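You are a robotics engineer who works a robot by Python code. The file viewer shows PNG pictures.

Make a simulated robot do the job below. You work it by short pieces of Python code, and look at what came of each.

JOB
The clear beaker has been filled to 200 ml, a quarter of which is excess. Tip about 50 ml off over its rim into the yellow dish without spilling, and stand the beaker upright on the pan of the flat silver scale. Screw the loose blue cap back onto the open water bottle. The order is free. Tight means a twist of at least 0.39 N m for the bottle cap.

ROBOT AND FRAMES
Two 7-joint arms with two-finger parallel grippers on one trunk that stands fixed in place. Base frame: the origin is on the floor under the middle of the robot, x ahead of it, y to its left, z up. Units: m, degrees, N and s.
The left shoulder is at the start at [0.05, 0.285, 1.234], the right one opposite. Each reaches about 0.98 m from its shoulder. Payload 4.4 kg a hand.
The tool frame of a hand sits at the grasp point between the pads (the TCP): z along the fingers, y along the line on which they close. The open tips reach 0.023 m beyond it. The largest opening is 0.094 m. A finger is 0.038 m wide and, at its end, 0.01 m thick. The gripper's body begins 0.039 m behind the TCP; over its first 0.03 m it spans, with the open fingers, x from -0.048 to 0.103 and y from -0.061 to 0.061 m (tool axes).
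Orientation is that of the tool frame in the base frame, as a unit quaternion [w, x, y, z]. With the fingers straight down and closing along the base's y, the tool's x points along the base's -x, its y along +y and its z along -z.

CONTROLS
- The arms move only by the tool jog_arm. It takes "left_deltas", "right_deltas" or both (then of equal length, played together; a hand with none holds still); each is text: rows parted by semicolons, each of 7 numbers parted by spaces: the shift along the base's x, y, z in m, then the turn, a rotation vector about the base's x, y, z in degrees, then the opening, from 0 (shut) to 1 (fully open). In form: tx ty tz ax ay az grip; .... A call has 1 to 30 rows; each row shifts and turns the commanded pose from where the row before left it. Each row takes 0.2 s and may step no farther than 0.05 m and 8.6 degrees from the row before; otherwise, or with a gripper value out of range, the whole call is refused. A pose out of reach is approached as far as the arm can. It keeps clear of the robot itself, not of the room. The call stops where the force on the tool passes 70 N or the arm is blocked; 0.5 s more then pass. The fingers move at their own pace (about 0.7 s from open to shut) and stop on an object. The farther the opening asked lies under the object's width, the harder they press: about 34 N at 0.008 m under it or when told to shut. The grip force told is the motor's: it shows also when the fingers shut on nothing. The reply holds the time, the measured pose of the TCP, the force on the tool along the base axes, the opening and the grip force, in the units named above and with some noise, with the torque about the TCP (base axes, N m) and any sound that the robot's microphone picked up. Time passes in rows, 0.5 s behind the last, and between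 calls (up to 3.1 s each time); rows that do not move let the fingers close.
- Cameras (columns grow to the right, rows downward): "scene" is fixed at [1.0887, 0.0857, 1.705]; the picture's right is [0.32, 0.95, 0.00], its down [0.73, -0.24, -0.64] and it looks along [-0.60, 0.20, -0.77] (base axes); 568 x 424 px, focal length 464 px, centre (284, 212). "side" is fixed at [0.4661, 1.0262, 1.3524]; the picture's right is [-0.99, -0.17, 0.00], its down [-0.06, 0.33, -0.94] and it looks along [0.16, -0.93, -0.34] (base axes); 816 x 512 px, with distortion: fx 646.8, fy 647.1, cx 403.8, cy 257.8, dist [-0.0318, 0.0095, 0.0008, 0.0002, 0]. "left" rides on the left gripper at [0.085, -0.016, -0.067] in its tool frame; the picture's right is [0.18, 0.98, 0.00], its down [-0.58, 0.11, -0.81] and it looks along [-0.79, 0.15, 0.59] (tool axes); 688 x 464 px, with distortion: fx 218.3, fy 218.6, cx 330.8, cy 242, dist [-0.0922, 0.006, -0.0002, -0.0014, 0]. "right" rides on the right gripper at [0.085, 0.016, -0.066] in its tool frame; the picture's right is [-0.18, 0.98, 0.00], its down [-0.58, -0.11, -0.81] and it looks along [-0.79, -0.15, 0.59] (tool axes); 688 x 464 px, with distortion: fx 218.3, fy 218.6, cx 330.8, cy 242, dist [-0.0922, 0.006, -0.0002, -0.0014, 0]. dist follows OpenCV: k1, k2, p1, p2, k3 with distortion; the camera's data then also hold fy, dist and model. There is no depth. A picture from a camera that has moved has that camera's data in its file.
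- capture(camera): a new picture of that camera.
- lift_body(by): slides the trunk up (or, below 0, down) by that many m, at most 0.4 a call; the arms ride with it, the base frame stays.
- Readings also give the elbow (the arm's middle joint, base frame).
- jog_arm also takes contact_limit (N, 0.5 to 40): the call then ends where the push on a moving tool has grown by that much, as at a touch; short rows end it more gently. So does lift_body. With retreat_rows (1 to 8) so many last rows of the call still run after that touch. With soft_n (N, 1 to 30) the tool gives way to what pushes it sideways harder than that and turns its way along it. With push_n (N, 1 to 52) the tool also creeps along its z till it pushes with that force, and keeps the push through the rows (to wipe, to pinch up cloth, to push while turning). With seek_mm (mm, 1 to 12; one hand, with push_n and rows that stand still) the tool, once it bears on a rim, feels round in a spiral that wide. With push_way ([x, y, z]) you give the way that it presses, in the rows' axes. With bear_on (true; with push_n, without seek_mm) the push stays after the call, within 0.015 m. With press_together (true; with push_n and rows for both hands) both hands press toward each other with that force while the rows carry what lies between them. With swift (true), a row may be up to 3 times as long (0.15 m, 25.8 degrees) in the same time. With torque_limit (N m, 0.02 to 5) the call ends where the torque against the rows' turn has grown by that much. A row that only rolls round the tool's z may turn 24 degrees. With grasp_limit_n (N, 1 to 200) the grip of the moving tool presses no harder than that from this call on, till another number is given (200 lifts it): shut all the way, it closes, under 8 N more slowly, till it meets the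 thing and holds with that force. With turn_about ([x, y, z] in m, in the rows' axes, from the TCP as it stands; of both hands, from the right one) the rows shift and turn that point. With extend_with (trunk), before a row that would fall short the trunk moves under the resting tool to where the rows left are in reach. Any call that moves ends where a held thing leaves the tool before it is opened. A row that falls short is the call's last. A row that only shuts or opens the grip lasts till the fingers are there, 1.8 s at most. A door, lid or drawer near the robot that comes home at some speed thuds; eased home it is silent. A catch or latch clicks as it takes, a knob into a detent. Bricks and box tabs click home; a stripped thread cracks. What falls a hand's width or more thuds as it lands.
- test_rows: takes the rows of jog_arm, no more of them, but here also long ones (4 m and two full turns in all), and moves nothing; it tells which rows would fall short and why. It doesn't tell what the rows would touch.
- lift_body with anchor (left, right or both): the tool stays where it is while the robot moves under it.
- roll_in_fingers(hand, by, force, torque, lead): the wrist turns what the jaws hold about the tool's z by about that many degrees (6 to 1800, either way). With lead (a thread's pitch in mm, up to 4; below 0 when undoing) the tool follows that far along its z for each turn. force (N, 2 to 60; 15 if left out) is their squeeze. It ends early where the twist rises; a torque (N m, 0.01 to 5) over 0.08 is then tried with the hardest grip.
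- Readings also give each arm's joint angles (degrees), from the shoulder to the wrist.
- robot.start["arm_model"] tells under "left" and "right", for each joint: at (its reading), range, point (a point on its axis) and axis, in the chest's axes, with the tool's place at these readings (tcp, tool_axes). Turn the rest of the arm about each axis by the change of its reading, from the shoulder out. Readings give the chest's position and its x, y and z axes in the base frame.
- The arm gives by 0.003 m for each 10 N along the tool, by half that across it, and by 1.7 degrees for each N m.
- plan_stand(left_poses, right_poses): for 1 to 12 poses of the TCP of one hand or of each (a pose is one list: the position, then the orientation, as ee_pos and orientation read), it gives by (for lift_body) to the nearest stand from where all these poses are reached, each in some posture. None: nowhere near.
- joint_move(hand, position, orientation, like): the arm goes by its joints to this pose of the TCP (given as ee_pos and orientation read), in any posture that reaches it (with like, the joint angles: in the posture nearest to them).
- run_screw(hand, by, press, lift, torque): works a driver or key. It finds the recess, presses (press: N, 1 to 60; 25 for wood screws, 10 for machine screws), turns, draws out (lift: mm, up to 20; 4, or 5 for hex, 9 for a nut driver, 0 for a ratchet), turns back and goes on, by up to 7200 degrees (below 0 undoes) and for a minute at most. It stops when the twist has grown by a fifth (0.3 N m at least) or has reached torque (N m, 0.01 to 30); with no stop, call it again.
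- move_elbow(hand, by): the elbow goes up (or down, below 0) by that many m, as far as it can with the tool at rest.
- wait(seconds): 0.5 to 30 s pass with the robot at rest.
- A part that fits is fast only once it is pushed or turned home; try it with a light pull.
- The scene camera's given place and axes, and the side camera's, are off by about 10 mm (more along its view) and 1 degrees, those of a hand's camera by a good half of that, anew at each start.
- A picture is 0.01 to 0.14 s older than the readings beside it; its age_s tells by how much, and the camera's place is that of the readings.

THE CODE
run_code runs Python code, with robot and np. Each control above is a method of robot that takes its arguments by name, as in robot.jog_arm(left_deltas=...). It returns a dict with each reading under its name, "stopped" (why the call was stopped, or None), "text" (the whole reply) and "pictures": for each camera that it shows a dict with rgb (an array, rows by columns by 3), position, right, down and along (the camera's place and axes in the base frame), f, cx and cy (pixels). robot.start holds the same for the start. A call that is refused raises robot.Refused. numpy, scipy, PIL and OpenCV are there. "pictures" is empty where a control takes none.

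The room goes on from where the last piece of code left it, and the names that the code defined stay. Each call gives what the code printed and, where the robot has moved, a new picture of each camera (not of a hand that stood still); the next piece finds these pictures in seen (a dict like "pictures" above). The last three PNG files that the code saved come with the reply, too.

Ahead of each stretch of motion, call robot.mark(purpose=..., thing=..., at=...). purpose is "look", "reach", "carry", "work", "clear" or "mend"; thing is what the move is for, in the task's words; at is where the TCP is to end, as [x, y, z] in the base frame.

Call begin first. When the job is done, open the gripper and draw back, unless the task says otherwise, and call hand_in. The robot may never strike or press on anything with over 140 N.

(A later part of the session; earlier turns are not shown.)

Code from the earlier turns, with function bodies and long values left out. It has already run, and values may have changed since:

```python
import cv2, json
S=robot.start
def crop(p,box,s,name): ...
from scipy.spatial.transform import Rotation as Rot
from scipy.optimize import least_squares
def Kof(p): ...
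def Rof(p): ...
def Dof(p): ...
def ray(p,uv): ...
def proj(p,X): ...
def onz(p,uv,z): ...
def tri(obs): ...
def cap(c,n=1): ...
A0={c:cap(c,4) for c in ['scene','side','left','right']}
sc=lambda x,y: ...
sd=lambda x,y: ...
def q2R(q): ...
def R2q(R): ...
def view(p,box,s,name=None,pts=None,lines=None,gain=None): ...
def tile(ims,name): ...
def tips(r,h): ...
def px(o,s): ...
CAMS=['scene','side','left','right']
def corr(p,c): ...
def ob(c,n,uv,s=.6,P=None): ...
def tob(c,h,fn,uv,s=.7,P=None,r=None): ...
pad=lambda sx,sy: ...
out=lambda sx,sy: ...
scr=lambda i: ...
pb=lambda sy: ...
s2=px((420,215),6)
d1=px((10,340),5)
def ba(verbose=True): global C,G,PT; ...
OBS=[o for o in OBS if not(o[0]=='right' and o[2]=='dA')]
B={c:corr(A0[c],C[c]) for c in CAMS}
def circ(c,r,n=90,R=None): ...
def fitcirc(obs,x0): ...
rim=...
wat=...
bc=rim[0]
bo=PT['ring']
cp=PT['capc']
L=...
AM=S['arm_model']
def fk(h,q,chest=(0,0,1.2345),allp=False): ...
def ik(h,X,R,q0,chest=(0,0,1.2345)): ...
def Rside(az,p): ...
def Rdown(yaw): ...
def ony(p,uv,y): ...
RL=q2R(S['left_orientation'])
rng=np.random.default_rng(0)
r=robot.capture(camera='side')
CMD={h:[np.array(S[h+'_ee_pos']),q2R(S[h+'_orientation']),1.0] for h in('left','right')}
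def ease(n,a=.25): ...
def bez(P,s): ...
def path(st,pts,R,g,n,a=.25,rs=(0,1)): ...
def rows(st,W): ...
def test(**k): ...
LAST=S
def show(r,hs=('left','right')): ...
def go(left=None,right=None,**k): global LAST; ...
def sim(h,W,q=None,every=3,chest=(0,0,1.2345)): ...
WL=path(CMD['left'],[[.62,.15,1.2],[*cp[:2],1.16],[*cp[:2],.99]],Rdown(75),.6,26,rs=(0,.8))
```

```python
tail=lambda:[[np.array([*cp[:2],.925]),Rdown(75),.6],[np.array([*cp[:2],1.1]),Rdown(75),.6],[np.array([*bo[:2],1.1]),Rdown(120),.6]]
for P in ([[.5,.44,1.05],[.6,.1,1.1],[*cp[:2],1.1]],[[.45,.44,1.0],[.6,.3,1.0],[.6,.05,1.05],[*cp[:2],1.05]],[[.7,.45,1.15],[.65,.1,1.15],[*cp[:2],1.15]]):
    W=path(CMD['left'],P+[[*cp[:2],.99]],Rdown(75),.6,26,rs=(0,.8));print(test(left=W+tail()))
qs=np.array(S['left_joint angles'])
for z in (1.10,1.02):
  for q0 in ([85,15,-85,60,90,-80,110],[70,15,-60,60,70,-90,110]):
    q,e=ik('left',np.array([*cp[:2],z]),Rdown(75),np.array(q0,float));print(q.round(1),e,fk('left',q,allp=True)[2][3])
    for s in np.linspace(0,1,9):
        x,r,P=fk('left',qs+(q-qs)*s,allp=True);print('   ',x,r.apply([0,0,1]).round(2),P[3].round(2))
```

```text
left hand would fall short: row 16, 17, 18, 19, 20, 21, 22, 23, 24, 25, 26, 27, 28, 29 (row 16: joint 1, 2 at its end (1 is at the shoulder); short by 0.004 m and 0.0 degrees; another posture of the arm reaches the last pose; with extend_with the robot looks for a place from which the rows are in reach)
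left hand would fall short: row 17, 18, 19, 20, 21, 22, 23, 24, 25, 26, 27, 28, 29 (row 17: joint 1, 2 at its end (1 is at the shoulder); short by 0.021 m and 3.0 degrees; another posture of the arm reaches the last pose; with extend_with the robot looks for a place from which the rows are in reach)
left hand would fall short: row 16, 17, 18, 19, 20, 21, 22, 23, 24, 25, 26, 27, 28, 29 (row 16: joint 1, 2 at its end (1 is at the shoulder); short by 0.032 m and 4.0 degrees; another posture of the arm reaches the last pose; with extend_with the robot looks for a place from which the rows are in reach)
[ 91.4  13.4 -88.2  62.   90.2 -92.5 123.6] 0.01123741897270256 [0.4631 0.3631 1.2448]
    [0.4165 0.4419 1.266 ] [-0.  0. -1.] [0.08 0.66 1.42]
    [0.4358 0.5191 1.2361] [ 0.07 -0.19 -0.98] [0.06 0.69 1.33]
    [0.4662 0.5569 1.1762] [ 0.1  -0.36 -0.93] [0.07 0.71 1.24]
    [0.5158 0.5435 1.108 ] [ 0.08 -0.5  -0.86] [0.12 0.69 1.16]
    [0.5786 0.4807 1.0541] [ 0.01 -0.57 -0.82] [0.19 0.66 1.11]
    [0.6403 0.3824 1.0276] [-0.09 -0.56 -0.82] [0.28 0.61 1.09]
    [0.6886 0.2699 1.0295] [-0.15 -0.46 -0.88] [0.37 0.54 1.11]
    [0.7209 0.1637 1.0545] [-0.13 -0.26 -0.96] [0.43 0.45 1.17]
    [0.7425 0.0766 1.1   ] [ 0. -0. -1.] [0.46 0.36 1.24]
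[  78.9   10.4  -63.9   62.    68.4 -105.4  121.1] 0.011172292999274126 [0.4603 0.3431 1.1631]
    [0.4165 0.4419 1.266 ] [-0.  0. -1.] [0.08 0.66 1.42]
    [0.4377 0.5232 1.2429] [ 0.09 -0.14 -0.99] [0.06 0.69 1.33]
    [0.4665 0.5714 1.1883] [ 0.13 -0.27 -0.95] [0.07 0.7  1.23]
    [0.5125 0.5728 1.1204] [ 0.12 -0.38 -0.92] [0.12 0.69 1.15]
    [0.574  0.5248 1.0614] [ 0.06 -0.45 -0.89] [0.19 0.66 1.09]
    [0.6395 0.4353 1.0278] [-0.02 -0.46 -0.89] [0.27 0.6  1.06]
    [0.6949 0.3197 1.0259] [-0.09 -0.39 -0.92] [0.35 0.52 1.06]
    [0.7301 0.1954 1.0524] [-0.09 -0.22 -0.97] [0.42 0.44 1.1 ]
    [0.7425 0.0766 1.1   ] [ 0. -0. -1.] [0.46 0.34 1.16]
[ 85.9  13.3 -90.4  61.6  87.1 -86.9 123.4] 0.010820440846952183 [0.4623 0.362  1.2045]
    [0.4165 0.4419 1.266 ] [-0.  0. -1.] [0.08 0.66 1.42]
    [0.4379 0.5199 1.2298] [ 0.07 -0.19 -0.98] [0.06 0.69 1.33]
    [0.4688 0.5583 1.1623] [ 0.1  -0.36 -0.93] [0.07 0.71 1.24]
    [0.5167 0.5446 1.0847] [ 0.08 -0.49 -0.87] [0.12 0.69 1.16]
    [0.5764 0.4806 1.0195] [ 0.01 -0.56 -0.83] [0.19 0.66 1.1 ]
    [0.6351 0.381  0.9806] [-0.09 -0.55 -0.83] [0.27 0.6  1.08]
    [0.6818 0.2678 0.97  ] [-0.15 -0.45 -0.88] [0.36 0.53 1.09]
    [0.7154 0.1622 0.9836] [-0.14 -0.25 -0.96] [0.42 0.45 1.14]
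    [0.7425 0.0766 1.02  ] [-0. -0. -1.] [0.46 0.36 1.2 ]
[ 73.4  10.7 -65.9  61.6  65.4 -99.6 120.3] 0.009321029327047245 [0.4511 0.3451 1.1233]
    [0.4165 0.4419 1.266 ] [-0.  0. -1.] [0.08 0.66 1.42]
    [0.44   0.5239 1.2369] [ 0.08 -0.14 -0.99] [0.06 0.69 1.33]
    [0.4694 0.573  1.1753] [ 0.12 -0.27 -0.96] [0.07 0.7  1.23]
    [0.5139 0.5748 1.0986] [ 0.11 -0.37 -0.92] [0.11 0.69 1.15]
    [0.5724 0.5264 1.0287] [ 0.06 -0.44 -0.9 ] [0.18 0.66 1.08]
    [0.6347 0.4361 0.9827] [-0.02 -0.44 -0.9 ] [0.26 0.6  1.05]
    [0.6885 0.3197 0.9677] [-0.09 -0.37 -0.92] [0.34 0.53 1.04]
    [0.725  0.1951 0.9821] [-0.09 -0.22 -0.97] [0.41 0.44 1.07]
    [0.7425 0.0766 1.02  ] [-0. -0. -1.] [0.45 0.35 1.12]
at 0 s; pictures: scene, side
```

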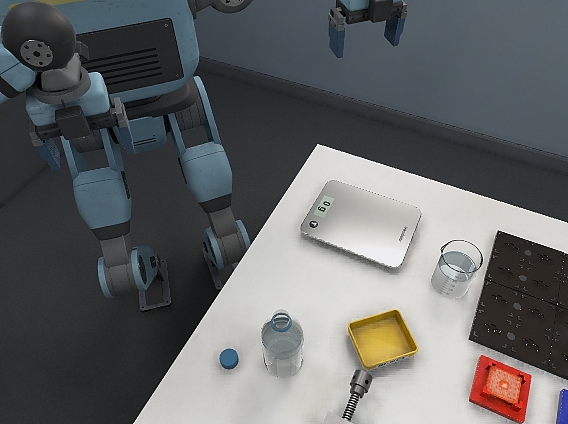

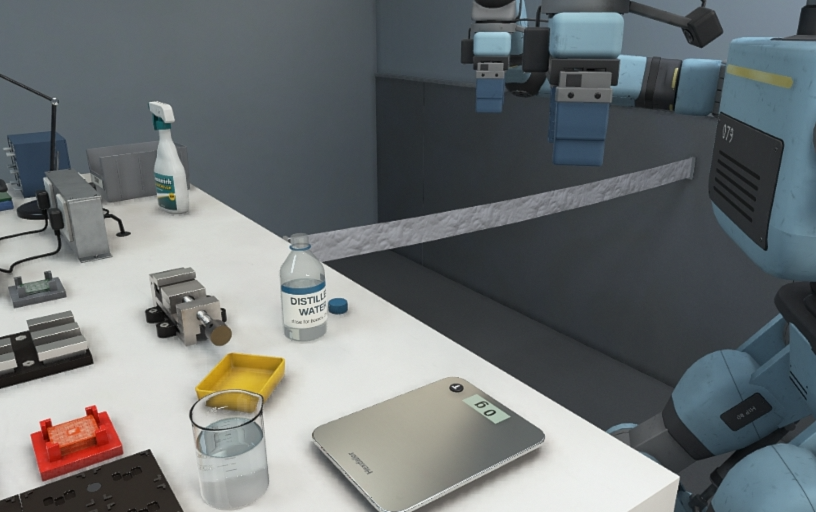

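```python
for X,yaw in (([.72,.10,1.18],75),([.66,.17,1.2],65),([.6,.25,1.21],50)):
  for q0 in ([125,15,-125,60,120,-70,110],[110,15,-105,60,105,-80,110],[90,15,-85,60,90,-90,110]):
    q,e=ik('left',np.array(X),Rdown(yaw),np.array(q0,float))
    T_=np.array([fk('left',qs+(q-qs)*s)[0] for s in np.linspace(0,1,21)])
    d=T_[-1]-T_[0];d/=np.linalg.norm(d);dev=np.linalg.norm(np.cross(T_-T_[0],d),axis=1).max()
    print(X,q.round(1),fk('left',q,allp=True)[2][3],'dev',round(dev,3),'minz',T_[T_[:,2].argmin()])
```

```text
[0.72, 0.1, 1.18] [ 118.4   11.6 -125.8   67.7  127.8  -76.8  117.6] [0.4204 0.3539 1.4212] dev 0.178 minz [0.6134 0.2954 1.0752]
[0.72, 0.1, 1.18] [ 108.7   16.3 -107.1   67.7  111.   -86.5  123. ] [0.4389 0.3848 1.3595] dev 0.189 minz [0.6171 0.3569 1.082 ]
[0.72, 0.1, 1.18] [ 96.1  17.6 -84.7  67.7  92.7 -98.9 125.6] [0.4539 0.3929 1.2795] dev 0.206 minz [0.6147 0.4141 1.0856]
[0.66, 0.17, 1.2] [ 125.5   23.5 -127.    84.6  125.3  -75.3  110.7] [0.3759 0.4376 1.4521] dev 0.137 minz [0.5561 0.3499 1.1191]
[0.66, 0.17, 1.2] [ 113.2   29.1 -107.2   84.6  110.6  -86.8  116.8] [0.3982 0.4728 1.3771] dev 0.148 minz [0.5693 0.3752 1.124 ]
[0.66, 0.17, 1.2] [  97.2   30.4  -83.1   84.6   95.3 -101.1  120.1] [0.4192 0.4803 1.2834] dev 0.161 minz [0.5621 0.428  1.1258]
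[0.6, 0.25, 1.21] [ 131.3   36.6 -128.3   98.1  121.1  -76.8   96.6] [0.3186 0.5231 1.4536] dev 0.112 minz [0.5155 0.3762 1.1432]
[0.6, 0.25, 1.21] [ 116.2   42.7 -106.6   98.1  109.   -89.2  102.5] [0.3412 0.5557 1.3714] dev 0.118 minz [0.5208 0.4053 1.1496]
[0.6, 0.25, 1.21] [  97.4   43.6  -80.9   98.1   97.4 -103.2  105.8] [0.3648 0.5604 1.2782] dev 0.125 minz [0.5262 0.4244 1.1535]
at 0 s; pictures: none, as the robot has not moved
```

```python
robot.mark(purpose='reach',thing='blue cap',at=[float(cp[0]),float(cp[1]),.925])
r=robot.joint_move(hand='left',position=[.66,.17,1.2],orientation=R2q(Rdown(65)),like=[110,29,-102,85,107,-90,118])
LAST=r;show(r)
CMD['left']=[np.array([.66,.17,1.2]),Rdown(65),1.]
R1=r;A1={c:cap(c,3) for c in CAMS}
```

```text
t 5.3 stopped None chest [0.0005, -0.0005, 1.2343]
left [0.6609, 0.1696, 1.1996] [-0.001, -0.537, 0.843, 0.001] F [-0.7, -0.2, -0.6] T [0.01, -0.01, 0.01] open 0.094 0.0 
  q [109.7, 29.9, -101.8, 84.5, 107.0, -90.0, 117.7] elbow [0.4048, 0.4765, 1.3569]
right [0.5102, -0.0333, 1.2438] [-0.001, 0.0, 1.0, -0.001] F [0.2, 0.0, 0.2] T [0.02, 0.01, 0.04] open 0.0939 0.0 
  q [91.2, 18.0, -67.1, 101.0, -84.0, 112.6, -95.5] elbow [0.4552, -0.3941, 1.2521]
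at 5 s; pictures: scene, left, side
```

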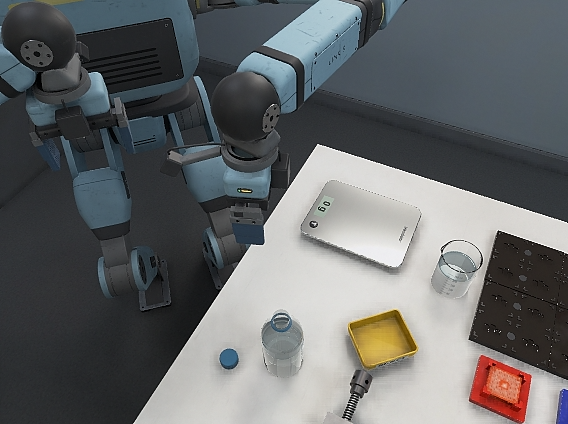

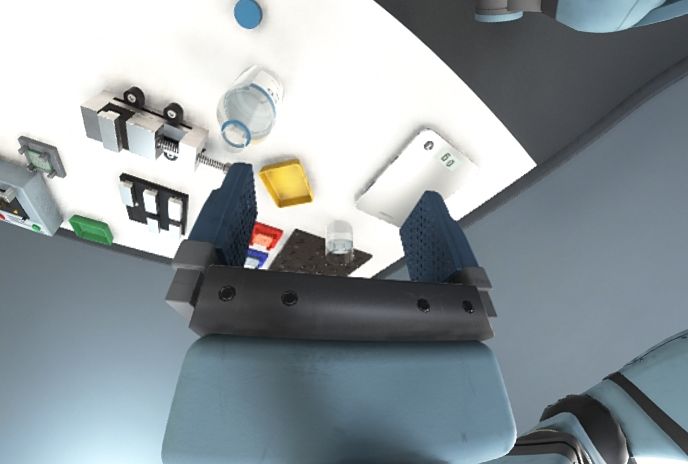

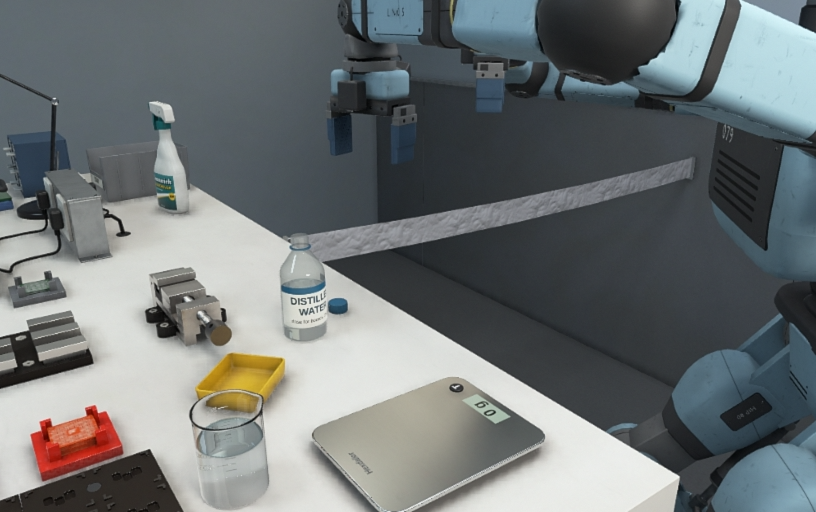

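```python
B1={c:corr(A1[c],C[c]) for c in CAMS}
view(B1['left'],(200,0,550,270),4,'a.png',pts=np.array(list(PT.values())))
tile([view(B1['scene'],(215,185,285,255),9,pts=tips(R1,'left')),view(B1['side'],(320,100,425,175),9,pts=tips(R1,'left'),gain=(0,160))],'b.png')
def blue(p,uv,rad):
    a=p['rgb'].astype(float);x,y=int(uv[0]),int(uv[1]);x0,y0=max(0,x-rad),max(0,y-rad)
    s=cv2.resize(a[y0:y+rad,x0:x+rad],None,fx=4,fy=4,interpolation=cv2.INTER_CUBIC);d=s[...,2]-s[...,0];m=(d>.45*np.percentile(d,98)).astype(np.uint8)
    c=max(cv2.findContours(m,cv2.RETR_EXTERNAL,cv2.CHAIN_APPROX_NONE)[0],key=len)[:,0];return (c+.5)/4-.5+[x0,y0]
for n in('capc','ring'):
    u=proj(B1['left'],PT[n])[0];print(n,u,cv2.fitEllipse(blue(A1['left'],u,19).astype(np.float32)))
```

```text
capc [248.0946  12.7428] ((247.18067932128906, 13.497069358825684), (25.711009979248047, 29.95964241027832), 155.86302185058594)
ring [235.1268 133.0346] ((235.41212463378906, 133.75613403320312), (24.180908203125, 29.808414459228516), 128.931884765625)
at 5 s; pictures: a.png, b.png
```

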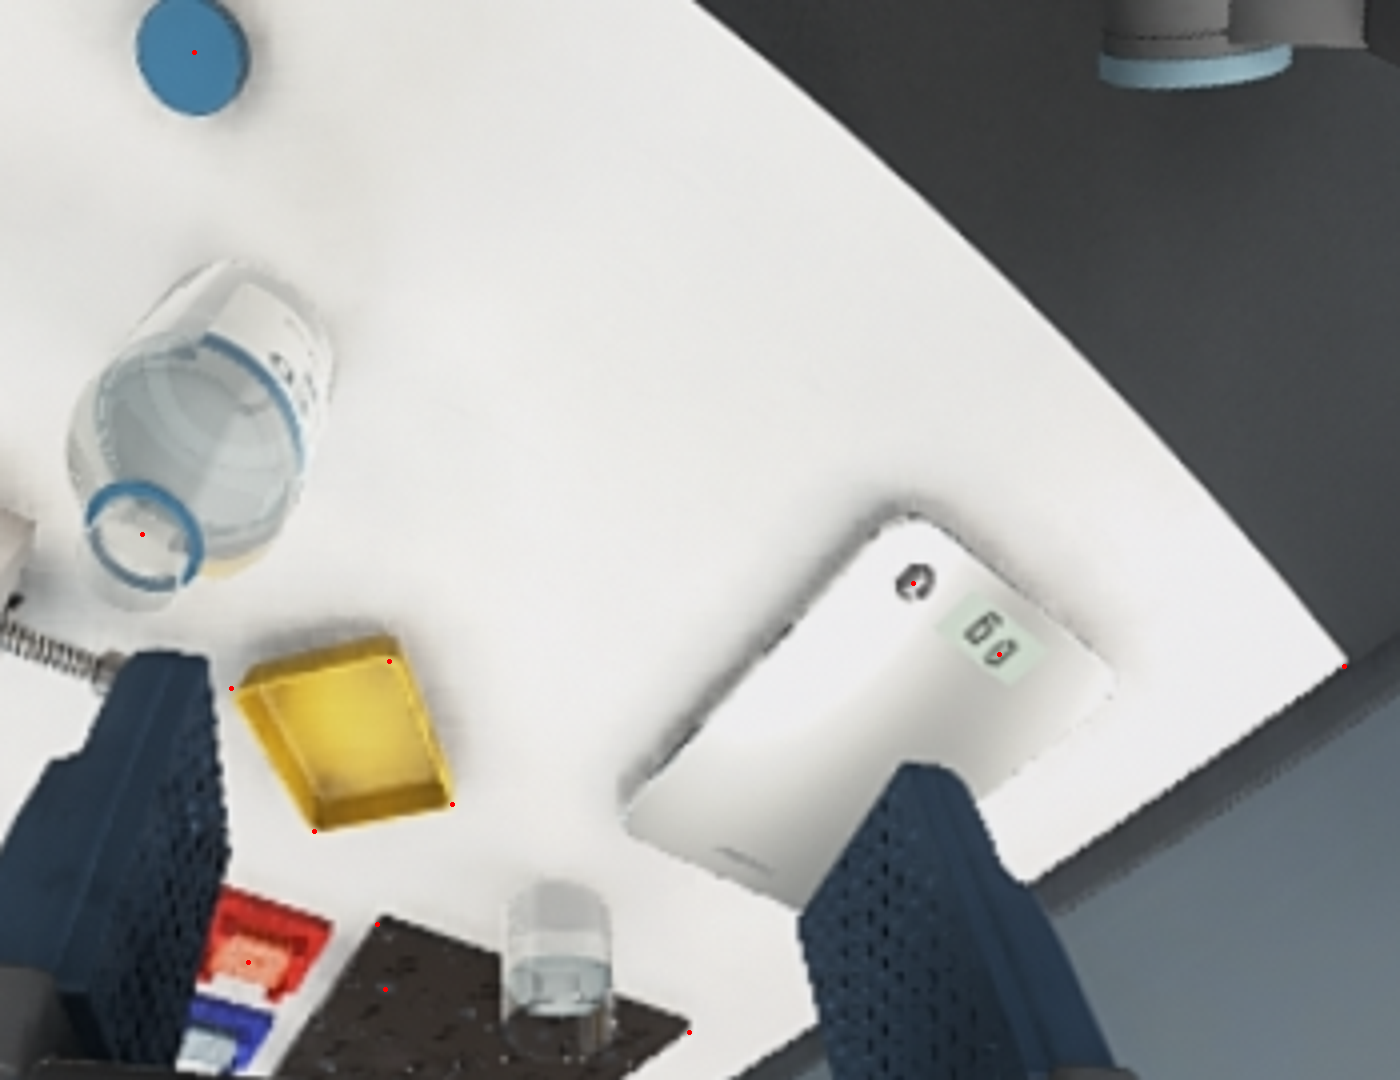

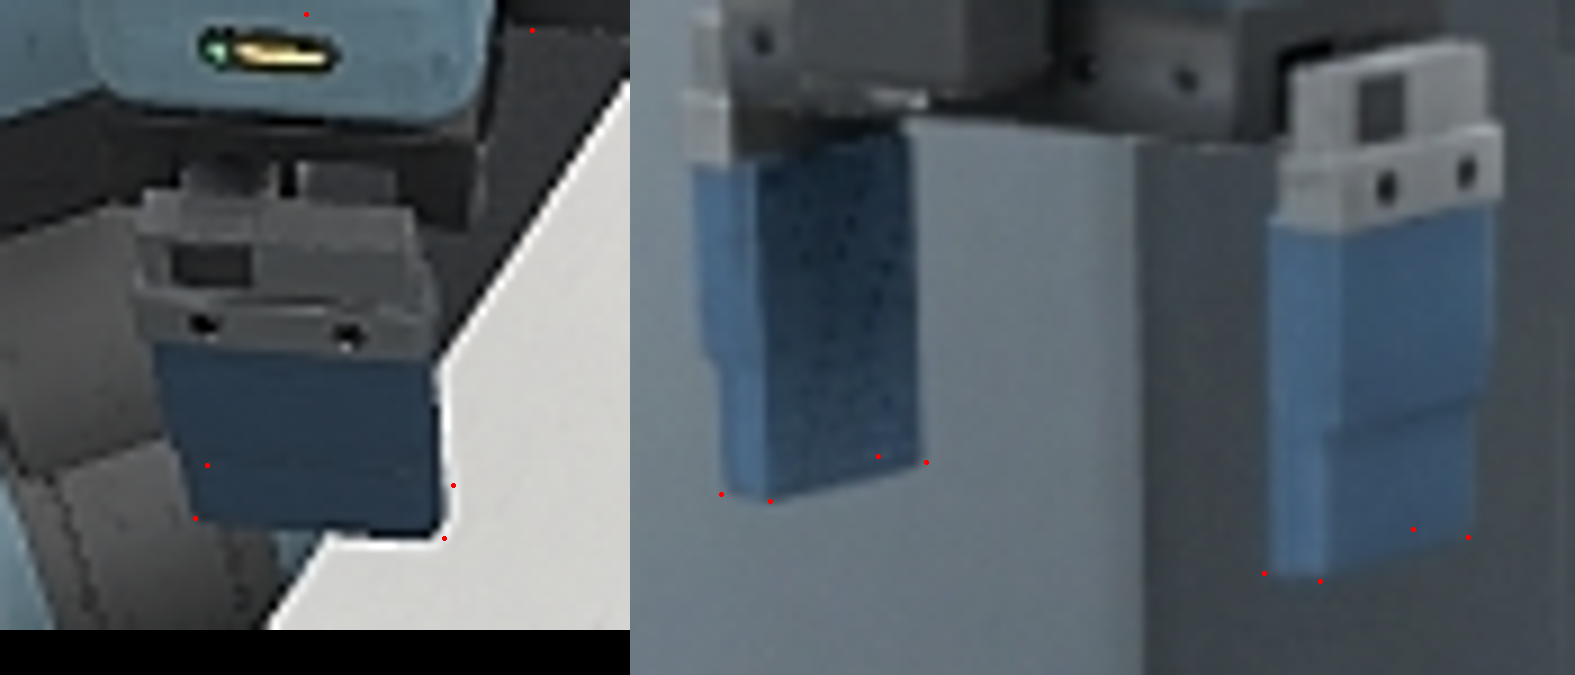

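```python
f=px((200,0),4);P=A1['left']
ob('left','capc',(247.2,13.2),.4,P);ob('left','ring',(235.6,134.0),.4,P);ob('left','tare',f(915,581),.5,P);ob('left','zero',f(1000,653),.5,P);ob('left','tc',f(1348,662),.7,P);ob('left','redc',f(250,962),.7,P)
f=px((215,185),9)
tob('scene','left',out(1,-1),f(198,522),.6,A1['scene'],R1);tob('scene','left',out(-1,-1),f(443,541),.6,A1['scene'],R1)
f=px((320,100),9)
for fn,u in [(out(-1,-1),(722,493)),(pad(-1,-1),(768,501)),(pad(1,-1),(921,462)),(pad(-1,1),(1270,572)),(out(-1,1),(1322,580)),(out(1,1),(1468,535))]: tob('side','left',fn,f(u[0]-630,u[1]),.6,A1['side'],R1)
ba();bo=PT['ring'];cp=PT['capc']
W=path(CMD['left'],[[.72,.07,1.17],[*cp[:2],1.1],[*cp[:2],.955]],Rdown(73),.6,13,rs=(0,.6))
t=test(left=W);print(t)
if 'every row' in t:
    robot.mark(purpose='reach',thing='blue cap',at=[float(cp[0]),float(cp[1]),.925])
    R2=go(left=W);A2={c:cap(c,3) for c in CAMS}
    p=corr(A2['left'],C['left'])
    view(p,(220,60,440,260),5,'a.png',lines=[circ([*cp[:2],.8995],.016),circ([*cp[:2],.9135],.016)],pts=tips(R2,'left'))
```

```text
scene [-0.0052  0.0042  0.0186] [ 0.0714 -0.9373  0.7547]
side [ 0.0021 -0.0014  0.0011] [-0.6376 -0.3846 -0.1269]
left [-0.0035  0.003  -0.0077] [-0.0475  0.2337  0.3619]
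right [-0.0041  0.0086 -0.0035] [-0.1735  0.3767 -0.2121]
[ 0.0184  0.0231  0.0011  0.0267 -0.0484  0.0392  0.0215 -0.0284]
capc [0.743  0.0769 0.9064] [0.0007 0.0007 0.0011]
dA [0.7581 0.2941 0.9253] [0.0013 0.0017 0.0017]
dB [0.8375 0.2899 0.9218] [0.0019 0.002  0.0019]
dC [0.8391 0.3863 0.9239] [0.0012 0.0014 0.0016]
dD [0.7588 0.3879 0.9232] [0.0017 0.0018 0.0028]
dot [0.8663 0.5578 0.9103] [0.0011 0.0012 0.0013]
k1 [0.8445 0.489  0.9093] [0.0013 0.0013 0.0014]
k2 [0.6592 0.6761 0.9094] [0.0014 0.0018 0.0014]
redc [0.9372 0.4899 0.9214] [0.001  0.0011 0.0013]
ring [0.7703 0.1676 1.0399] [0.0005 0.0005 0.0007]
tare [0.5222 0.3164 0.9178] [0.0007 0.0007 0.0009]
tc [0.273  0.4227 0.8993] [0.0013 0.0014 0.0015]
zero [0.4778 0.3642 0.9173] [0.0007 0.0007 0.0009]
rms 0.5321354882541305
16 scene dB [-1.7366 -1.2282]
30 right k1 [0.3857 2.433 ]
every row is in reach
t 8.2 stopped None chest [-0.0008, -0.0009, 1.2355]
left [0.7434, 0.0774, 0.9537] [-0.002, -0.595, 0.804, 0.001] F [0.3, 0.1, 0.0] T [0.06, -0.02, 0.04] open 0.0569 0.1 
  q [89.6, 10.7, -108.9, 58.9, 99.9, -73.7, 119.8] elbow [0.4699, 0.3447, 1.2261]
  > left joints allow a turn about the tool's z of: [290.0, -50.0]
at 8 s; pictures: scene, left, side, a.png
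```

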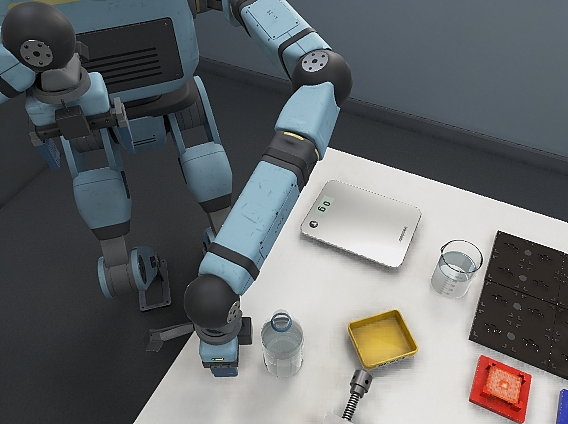

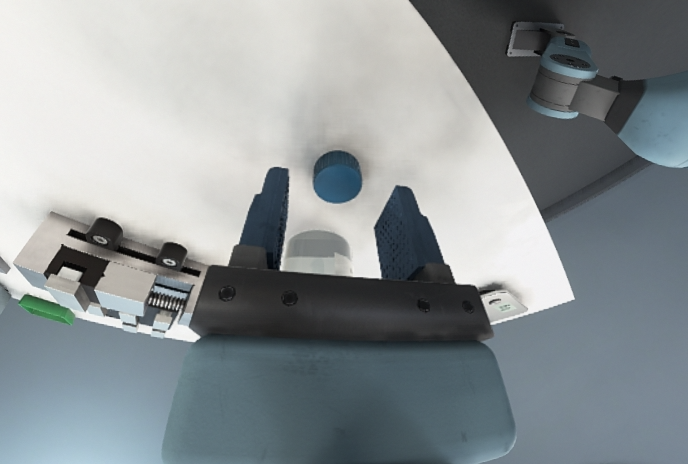

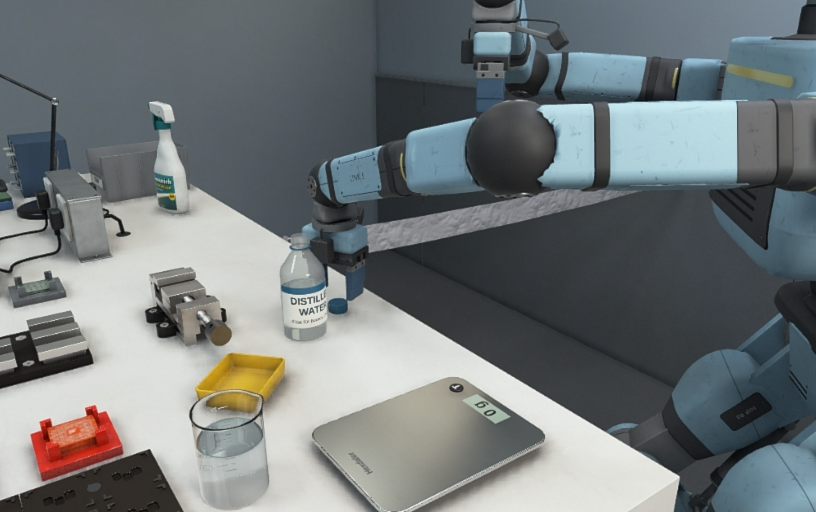

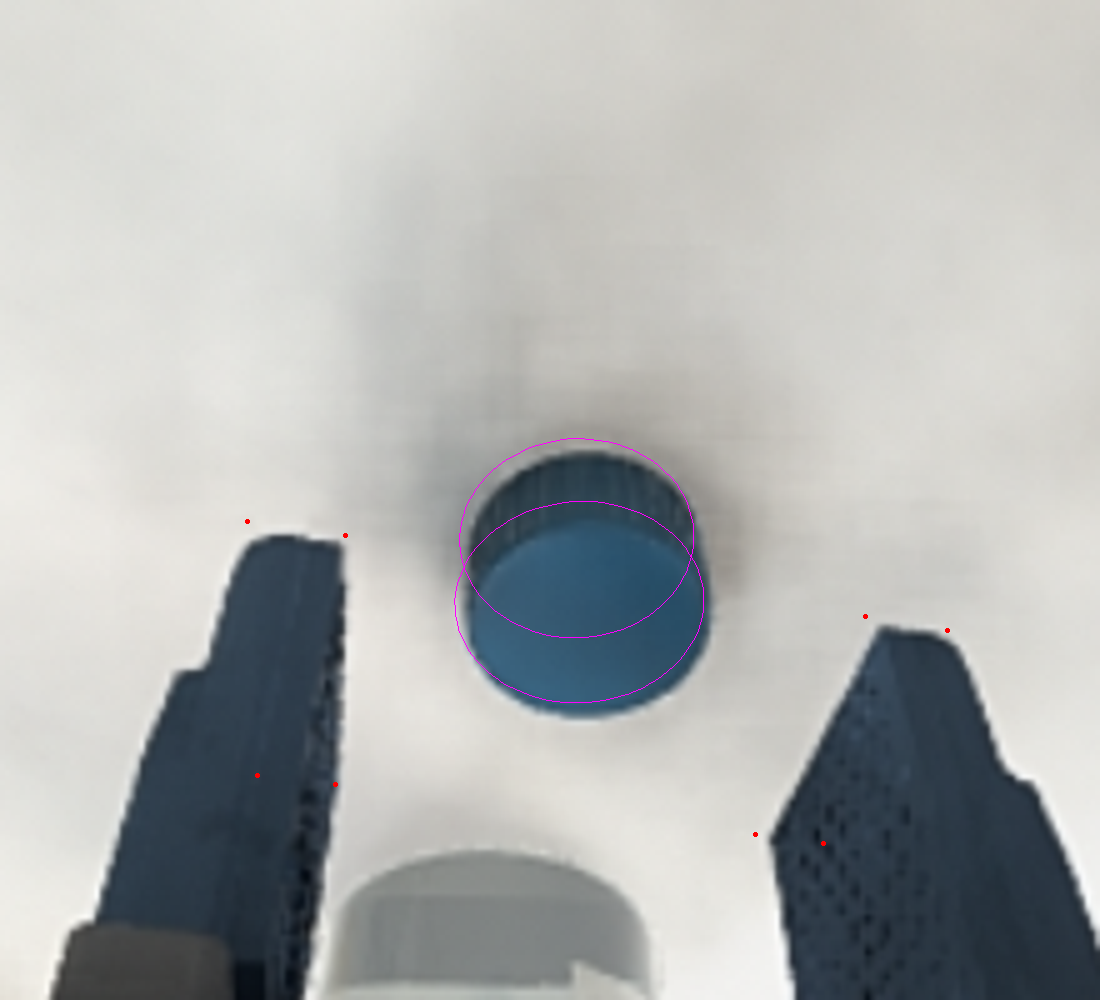

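```python
P=A2['left'];f=px((220,60),5)
ob('left','capc',tuple(proj(p,[*cp[:2],.9065])[0]+[1.8,2.6]),.5,P);ob('left','tc',(574,300),1,P)
for fn,u in [(pad(1,-1),(343,543)),(pad(-1,-1),(337,787)),(pad(1,1),(880,625)),(pad(-1,1),(769,837))]: tob('left','left',fn,f(*u),.7,P,R2)
ba();bo=PT['ring'];cp=PT['capc']
for P,r in((A0['left'],S),(A1['left'],R1),(A2['left'],R2),(seen['left'],R2)):
    R=q2R(r['left_orientation']);print(R.inv().apply(P['position']-r['left_ee_pos']),R.inv().apply(P['along']))
```

```text
scene [-0.0058  0.0051  0.0196] [ 0.1487 -0.8981  0.7677]
side [ 0.0025 -0.0015  0.0024] [-0.6235 -0.4135 -0.1125]
left [-0.0039  0.0023 -0.0073] [-0.1313  0.2583  0.3381]
right [-0.004   0.008  -0.0032] [-0.286   0.4504 -0.2106]
[ 0.0185  0.0231  0.001   0.0257 -0.0473  0.0399  0.0219 -0.0278]
capc [0.7425 0.0775 0.9078] [0.0004 0.0005 0.0008]
dA [0.7578 0.294  0.9258] [0.0013 0.0017 0.0016]
dB [0.8372 0.29   0.9225] [0.0019 0.0019 0.0018]
dC [0.8387 0.3861 0.9245] [0.0012 0.0013 0.0014]
dD [0.7586 0.3877 0.924 ] [0.0016 0.0018 0.0027]
dot [0.8658 0.5572 0.9108] [0.001  0.0012 0.0012]
k1 [0.844  0.4887 0.91  ] [0.0012 0.0013 0.0012]
k2 [0.6591 0.6757 0.91  ] [0.0014 0.0018 0.0013]
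redc [0.9368 0.4894 0.9219] [0.0009 0.001  0.0012]
ring [0.7701 0.1675 1.0403] [0.0004 0.0005 0.0007]
tare [0.5224 0.3162 0.9181] [0.0006 0.0007 0.0008]
tc [0.2737 0.4227 0.9003] [0.0012 0.0015 0.0015]
zero [0.4781 0.364  0.9176] [0.0006 0.0008 0.0008]
rms 0.6227381614048988
1 side capc [ 0.0395 -1.7372]
30 right k1 [0.2674 2.3003]
39 left capc [ 1.7864 -0.3716]
56 scene right [-1.6003  0.4641]
64 left left [0.5698 1.7389]
92 left left [-1.9726 -1.064 ]
[ 0.0846 -0.0165 -0.0657] [-0.7937  0.1473  0.5903]
[ 0.0843 -0.0148 -0.0668] [-0.7927  0.1438  0.5923]
[ 0.0844 -0.0158 -0.0666] [-0.7932  0.1482  0.5908]
[ 0.0844 -0.0158 -0.0666] [-0.7932  0.1482  0.5908]
at 8 s; pictures: none, as the robot has not moved
```

```python
X=np.array([.7425,.0775,.9265])
robot.mark(purpose='reach',thing='blue cap',at=X.tolist())
W=path(CMD['left'],[X],None,.48,4,a=.5);W+=[[X,Rdown(73),0.]]
R3=go(left=W);A3={c:cap(c,3) for c in CAMS}
p=corr(A3['left'],C['left'])
L=[circ([*X[:2],.9],.016),circ([*X[:2],.914],.016)]
tile([view(p,(270,140,420,280),6,lines=L,gain=(0,200)),view(corr(A3['side'],C['side']),(300,260,380,330),9,lines=L)],'a.png')
```

```text
t 10.2 stopped None chest [-0.0006, -0.0007, 1.2355]
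left [0.7427, 0.0769, 0.9254] [-0.002, -0.595, 0.804, 0.001] F [0.6, 0.7, 1.1] T [0.02, -0.05, -0.01] open 0.0305 34.6 
  q [87.2, 10.3, -108.9, 57.7, 98.5, -72.2, 119.5] elbow [0.4635, 0.3398, 1.2065]
  > left joints allow a turn about the tool's z of: [290.0, -50.0]
at 10 s; pictures: scene, left, side, a.png
```

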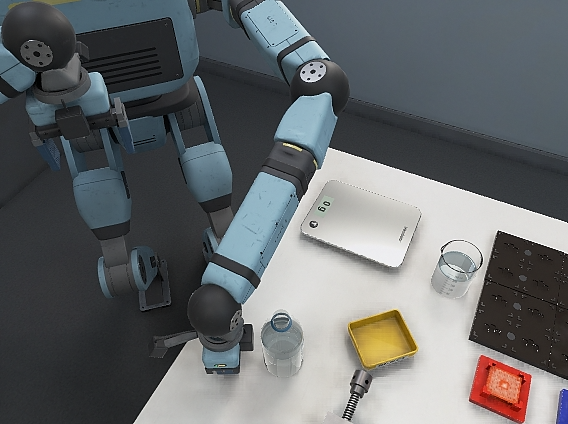

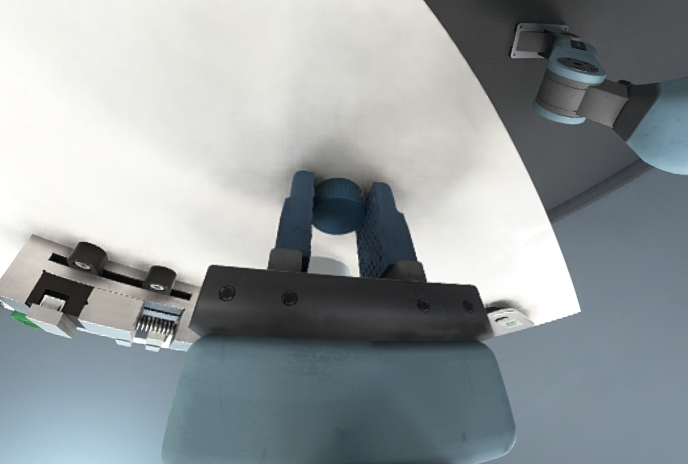

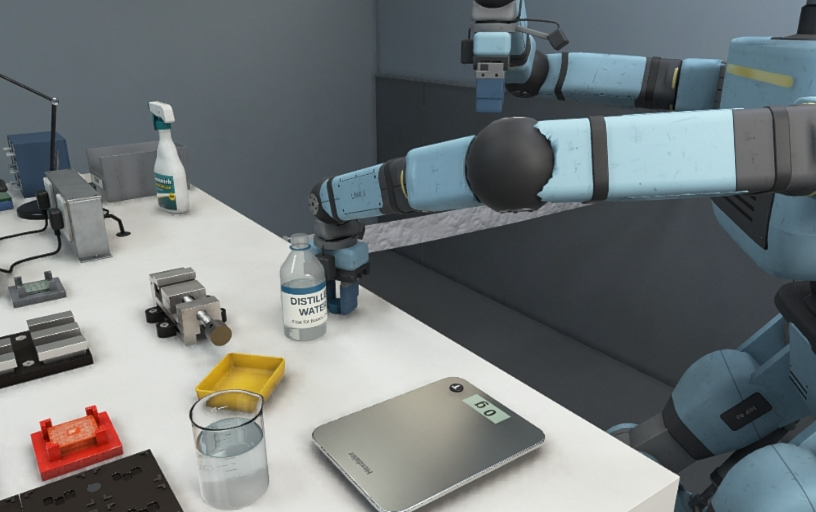

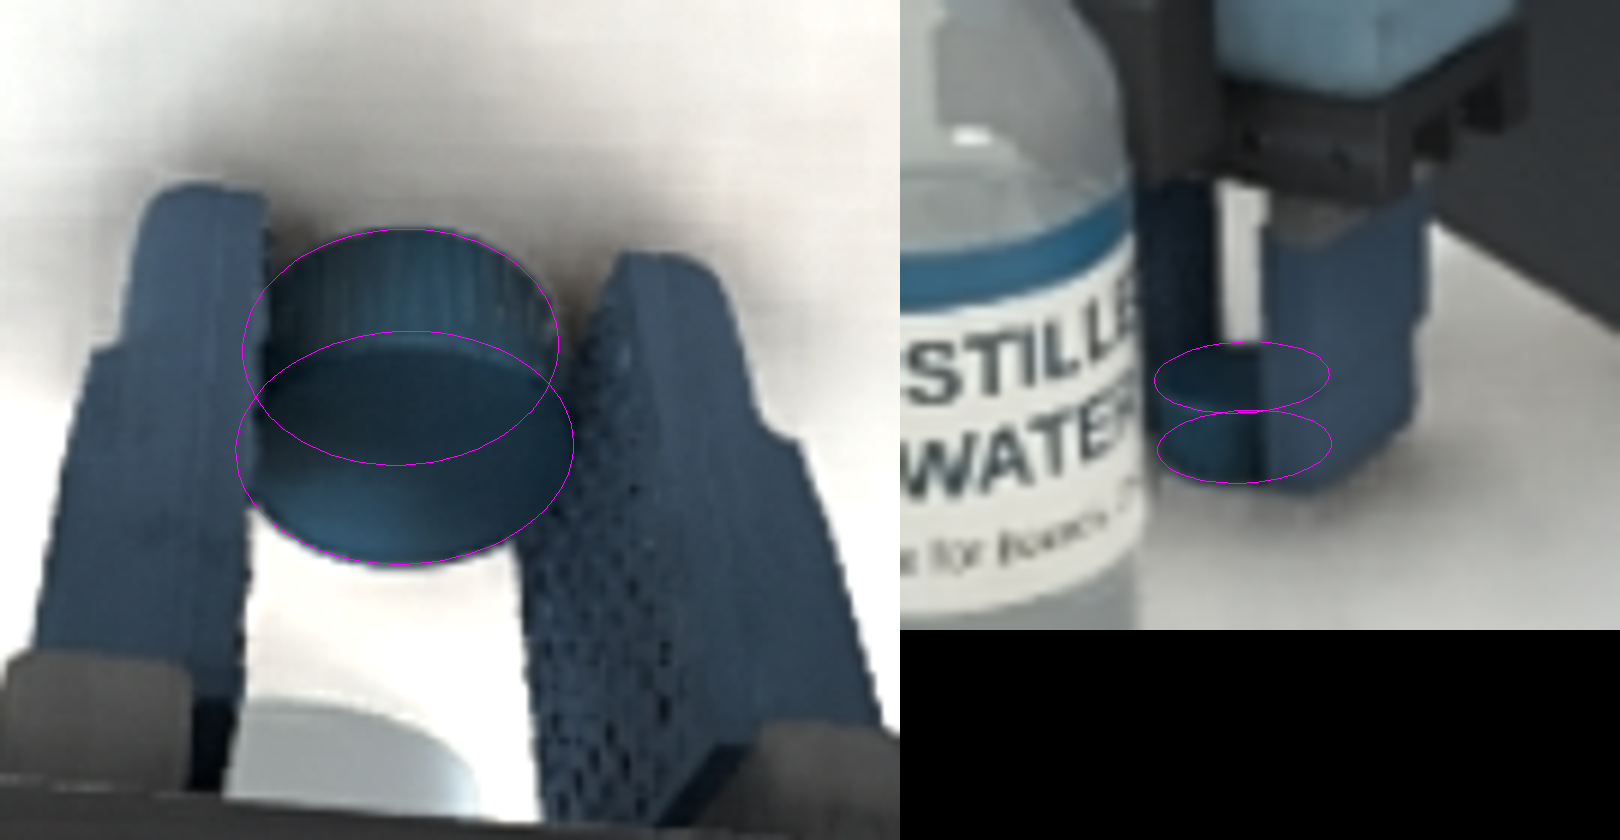

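```python
X=np.array([*bo[:2],1.105])
W=path(CMD['left'],[[.7425,.0775,1.08],[.7425,.0775,1.14],[.757,.125,1.14],X],Rdown(110),0,13,rs=(.5,1))
for w in W: print(w[0],np.linalg.norm(w[0][:2]-bo[:2]).round(3))
t=test(left=W);print(t)
if 'every row' in t:
    robot.mark(purpose='carry',thing='blue cap',at=X.tolist())
    R4=go(left=W)
RB=Rside(60,8);zz=RB.apply([0,0,1]);gp=np.array([*bo[:2],.96])-zz*.005
WR=path(CMD['right'],[[.53,-.06,1.1],gp-zz*.24,gp-zz*.075],RB,1,24,a=.2,rs=(0,.88))
print(test(right=WR+[[gp,RB,1]]));sim('right',WR+[[gp,RB,1]])
print(max(np.degrees((a[1]*b[1].inv()).magnitude()) for a,b in zip(WR,WR[1:])))
```

```text
[0.7425 0.0775 0.9326] 0.094
[0.7425 0.0775 0.9495] 0.094
[0.7425 0.0776 0.9734] 0.094
[0.7426 0.0779 0.9989] 0.094
[0.7429 0.0787 1.0244] 0.093
[0.7434 0.0803 1.0498] 0.091
[0.7443 0.0835 1.0751] 0.088
[0.7464 0.0901 1.0996] 0.081
[0.7507 0.1043 1.1199] 0.066
[0.7578 0.1276 1.1251] 0.042
[0.7645 0.1491 1.1175] 0.019
[0.7687 0.1628 1.1087] 0.005
[0.7701 0.1675 1.105 ] 0.0
every row is in reach
t 13.2 stopped None chest [-0.0002, -0.0005, 1.234]
left [0.7704, 0.1684, 1.105] [0.0, 0.819, -0.574, 0.001] F [-0.5, 0.3, -0.4] T [-0.03, 0.04, -0.03] open 0.0305 33.9 
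  q [100.9, 18.9, -107.0, 60.1, 105.7, -83.7, 148.8] elbow [0.4469, 0.4031, 1.3045]
  > left joints allow a turn about the tool's z of: [320.0, -20.0]
every row is in reach
0 [ 0.5106 -0.0341  1.2406] [ 91.  18. -67. 101. -84. 112. -95.] 0.0 [ 0.45 -0.4   1.25]
3 [ 0.5197 -0.0404  1.1989] [ 84.  22. -65. 103. -84. 104. -87.] 0.0 [ 0.44 -0.43  1.2 ]
6 [ 0.5422 -0.0439  1.1422] [ 73.  27. -62. 103. -85.  90. -78.] 0.0 [ 0.42 -0.46  1.13]
9 [ 0.5742 -0.0387  1.0903] [ 63.  28. -58. 100. -87.  75. -71.] 0.0 [ 0.39 -0.47  1.07]
12 [ 0.6128 -0.0226  1.0457] [ 54.  27. -55.  96. -89.  60. -64.] 0.0 [ 0.37 -0.46  1.02]
15 [0.654  0.0057 1.0105] [ 48.  22. -52.  90. -93.  45. -56.] 0.0 [ 0.35 -0.43  0.98]
18 [0.6935 0.0455 0.986 ] [  43.   14.  -49.   83. -101.   29.  -42.] 0.0 [ 0.34 -0.37  0.94]
21 [0.724  0.0879 0.9731] [  44.    6.  -48.   73. -102.   24.  -42.] 0.0 [ 0.35 -0.32  0.94]
24 [0.7677 0.1632 0.9607] [ 48.  -7. -44.  53. -93.  24. -60.] 0.1 [ 0.37 -0.22  0.97]
7.5068157779278755
at 13 s; pictures: scene, left, side
```

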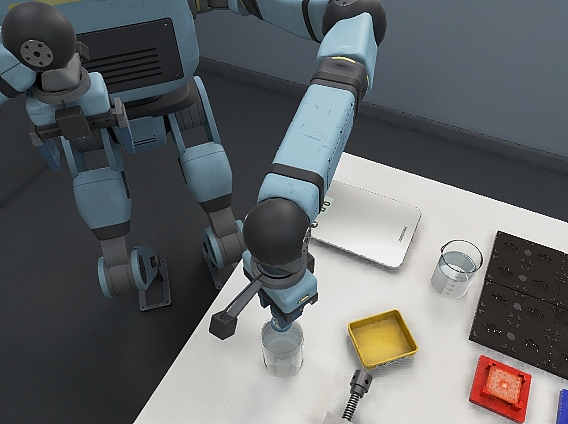

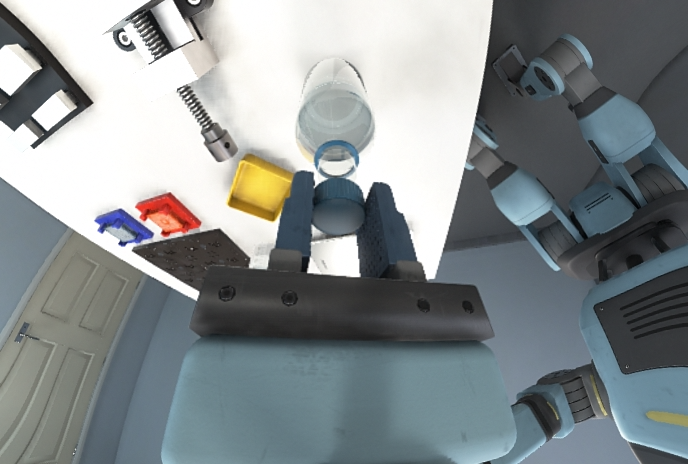

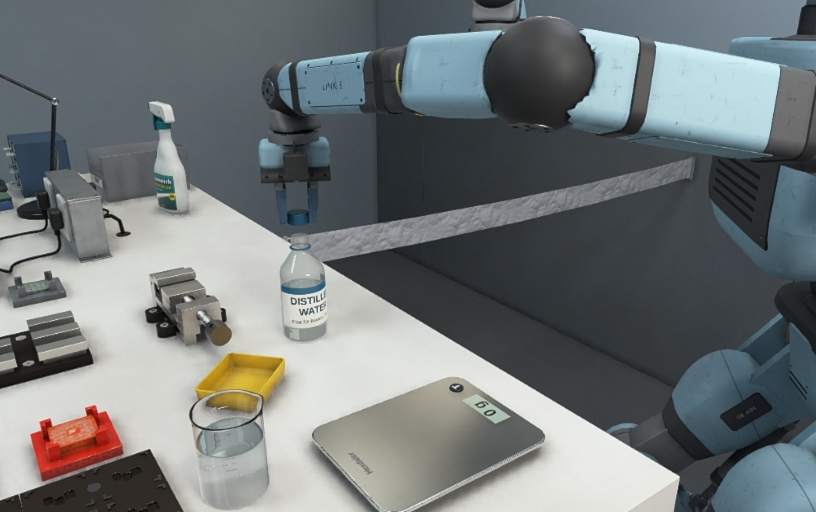

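```python
WR=path(CMD['right'],[[.53,-.06,1.08],gp-zz*.28,gp-zz*.15,gp],RB,1,28,a=.22,rs=(0,.76))
print(max(np.degrees((a[1]*b[1].inv()).magnitude()) for a,b in zip(WR,WR[1:])))
for w in WR[-10:]: print(RB.inv().apply(w[0]-gp),np.degrees((w[1]*RB.inv()).magnitude()).round(1))
t=test(right=WR);print(t)
if 'every row' in t:
    robot.mark(purpose='reach',thing='water bottle',at=gp.tolist())
    R5=go(right=WR);A5={c:cap(c,3) for c in CAMS}
    B5={c:corr(A5[c],C[c]) for c in CAMS}
    L=[circ(bo,.016),circ([*bo[:2],1.056],.0135),circ([*bo[:2],.9],.033),circ([*bo[:2],.985],.033)]
    tile([view(B5['left'],(270,40,410,250),4,lines=L),view(B5['right'],(200,0,500,300),3,lines=L)],'a.png')
```

```text
7.583328086501784
[ 0.0052 -0.0057 -0.1454] 8.5
[ 0.0031 -0.0035 -0.1241] 0.9
[ 0.0017 -0.0019 -0.1027] 0.0
[ 0.0008 -0.0009 -0.0812] 0.0
[ 0.0003 -0.0004 -0.06  ] 0.0
[ 0.0001 -0.0001 -0.0403] 0.0
[ 0.     -0.     -0.0236] 0.0
[ 0.     -0.     -0.0108] 0.0
[ 0.     -0.     -0.0027] 0.0
[0. 0. 0.] 0.0
every row is in reach
t 19.2 stopped None chest [-0.0003, -0.0006, 1.2336]
right [0.7684, 0.1635, 0.9614] [-0.327, 0.653, 0.378, 0.57] F [0.0, 0.3, 0.0] T [0.02, -0.04, 0.01] open 0.0939 0.2 
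  q [52.0, -4.1, -53.2, 53.0, -83.3, 19.6, -60.6] elbow [0.3854, -0.2379, 0.9859]
  > right joints allow a turn about the tool's z of: [330.0, -110.0]
at 19 s; pictures: scene, right, side, a.png
```

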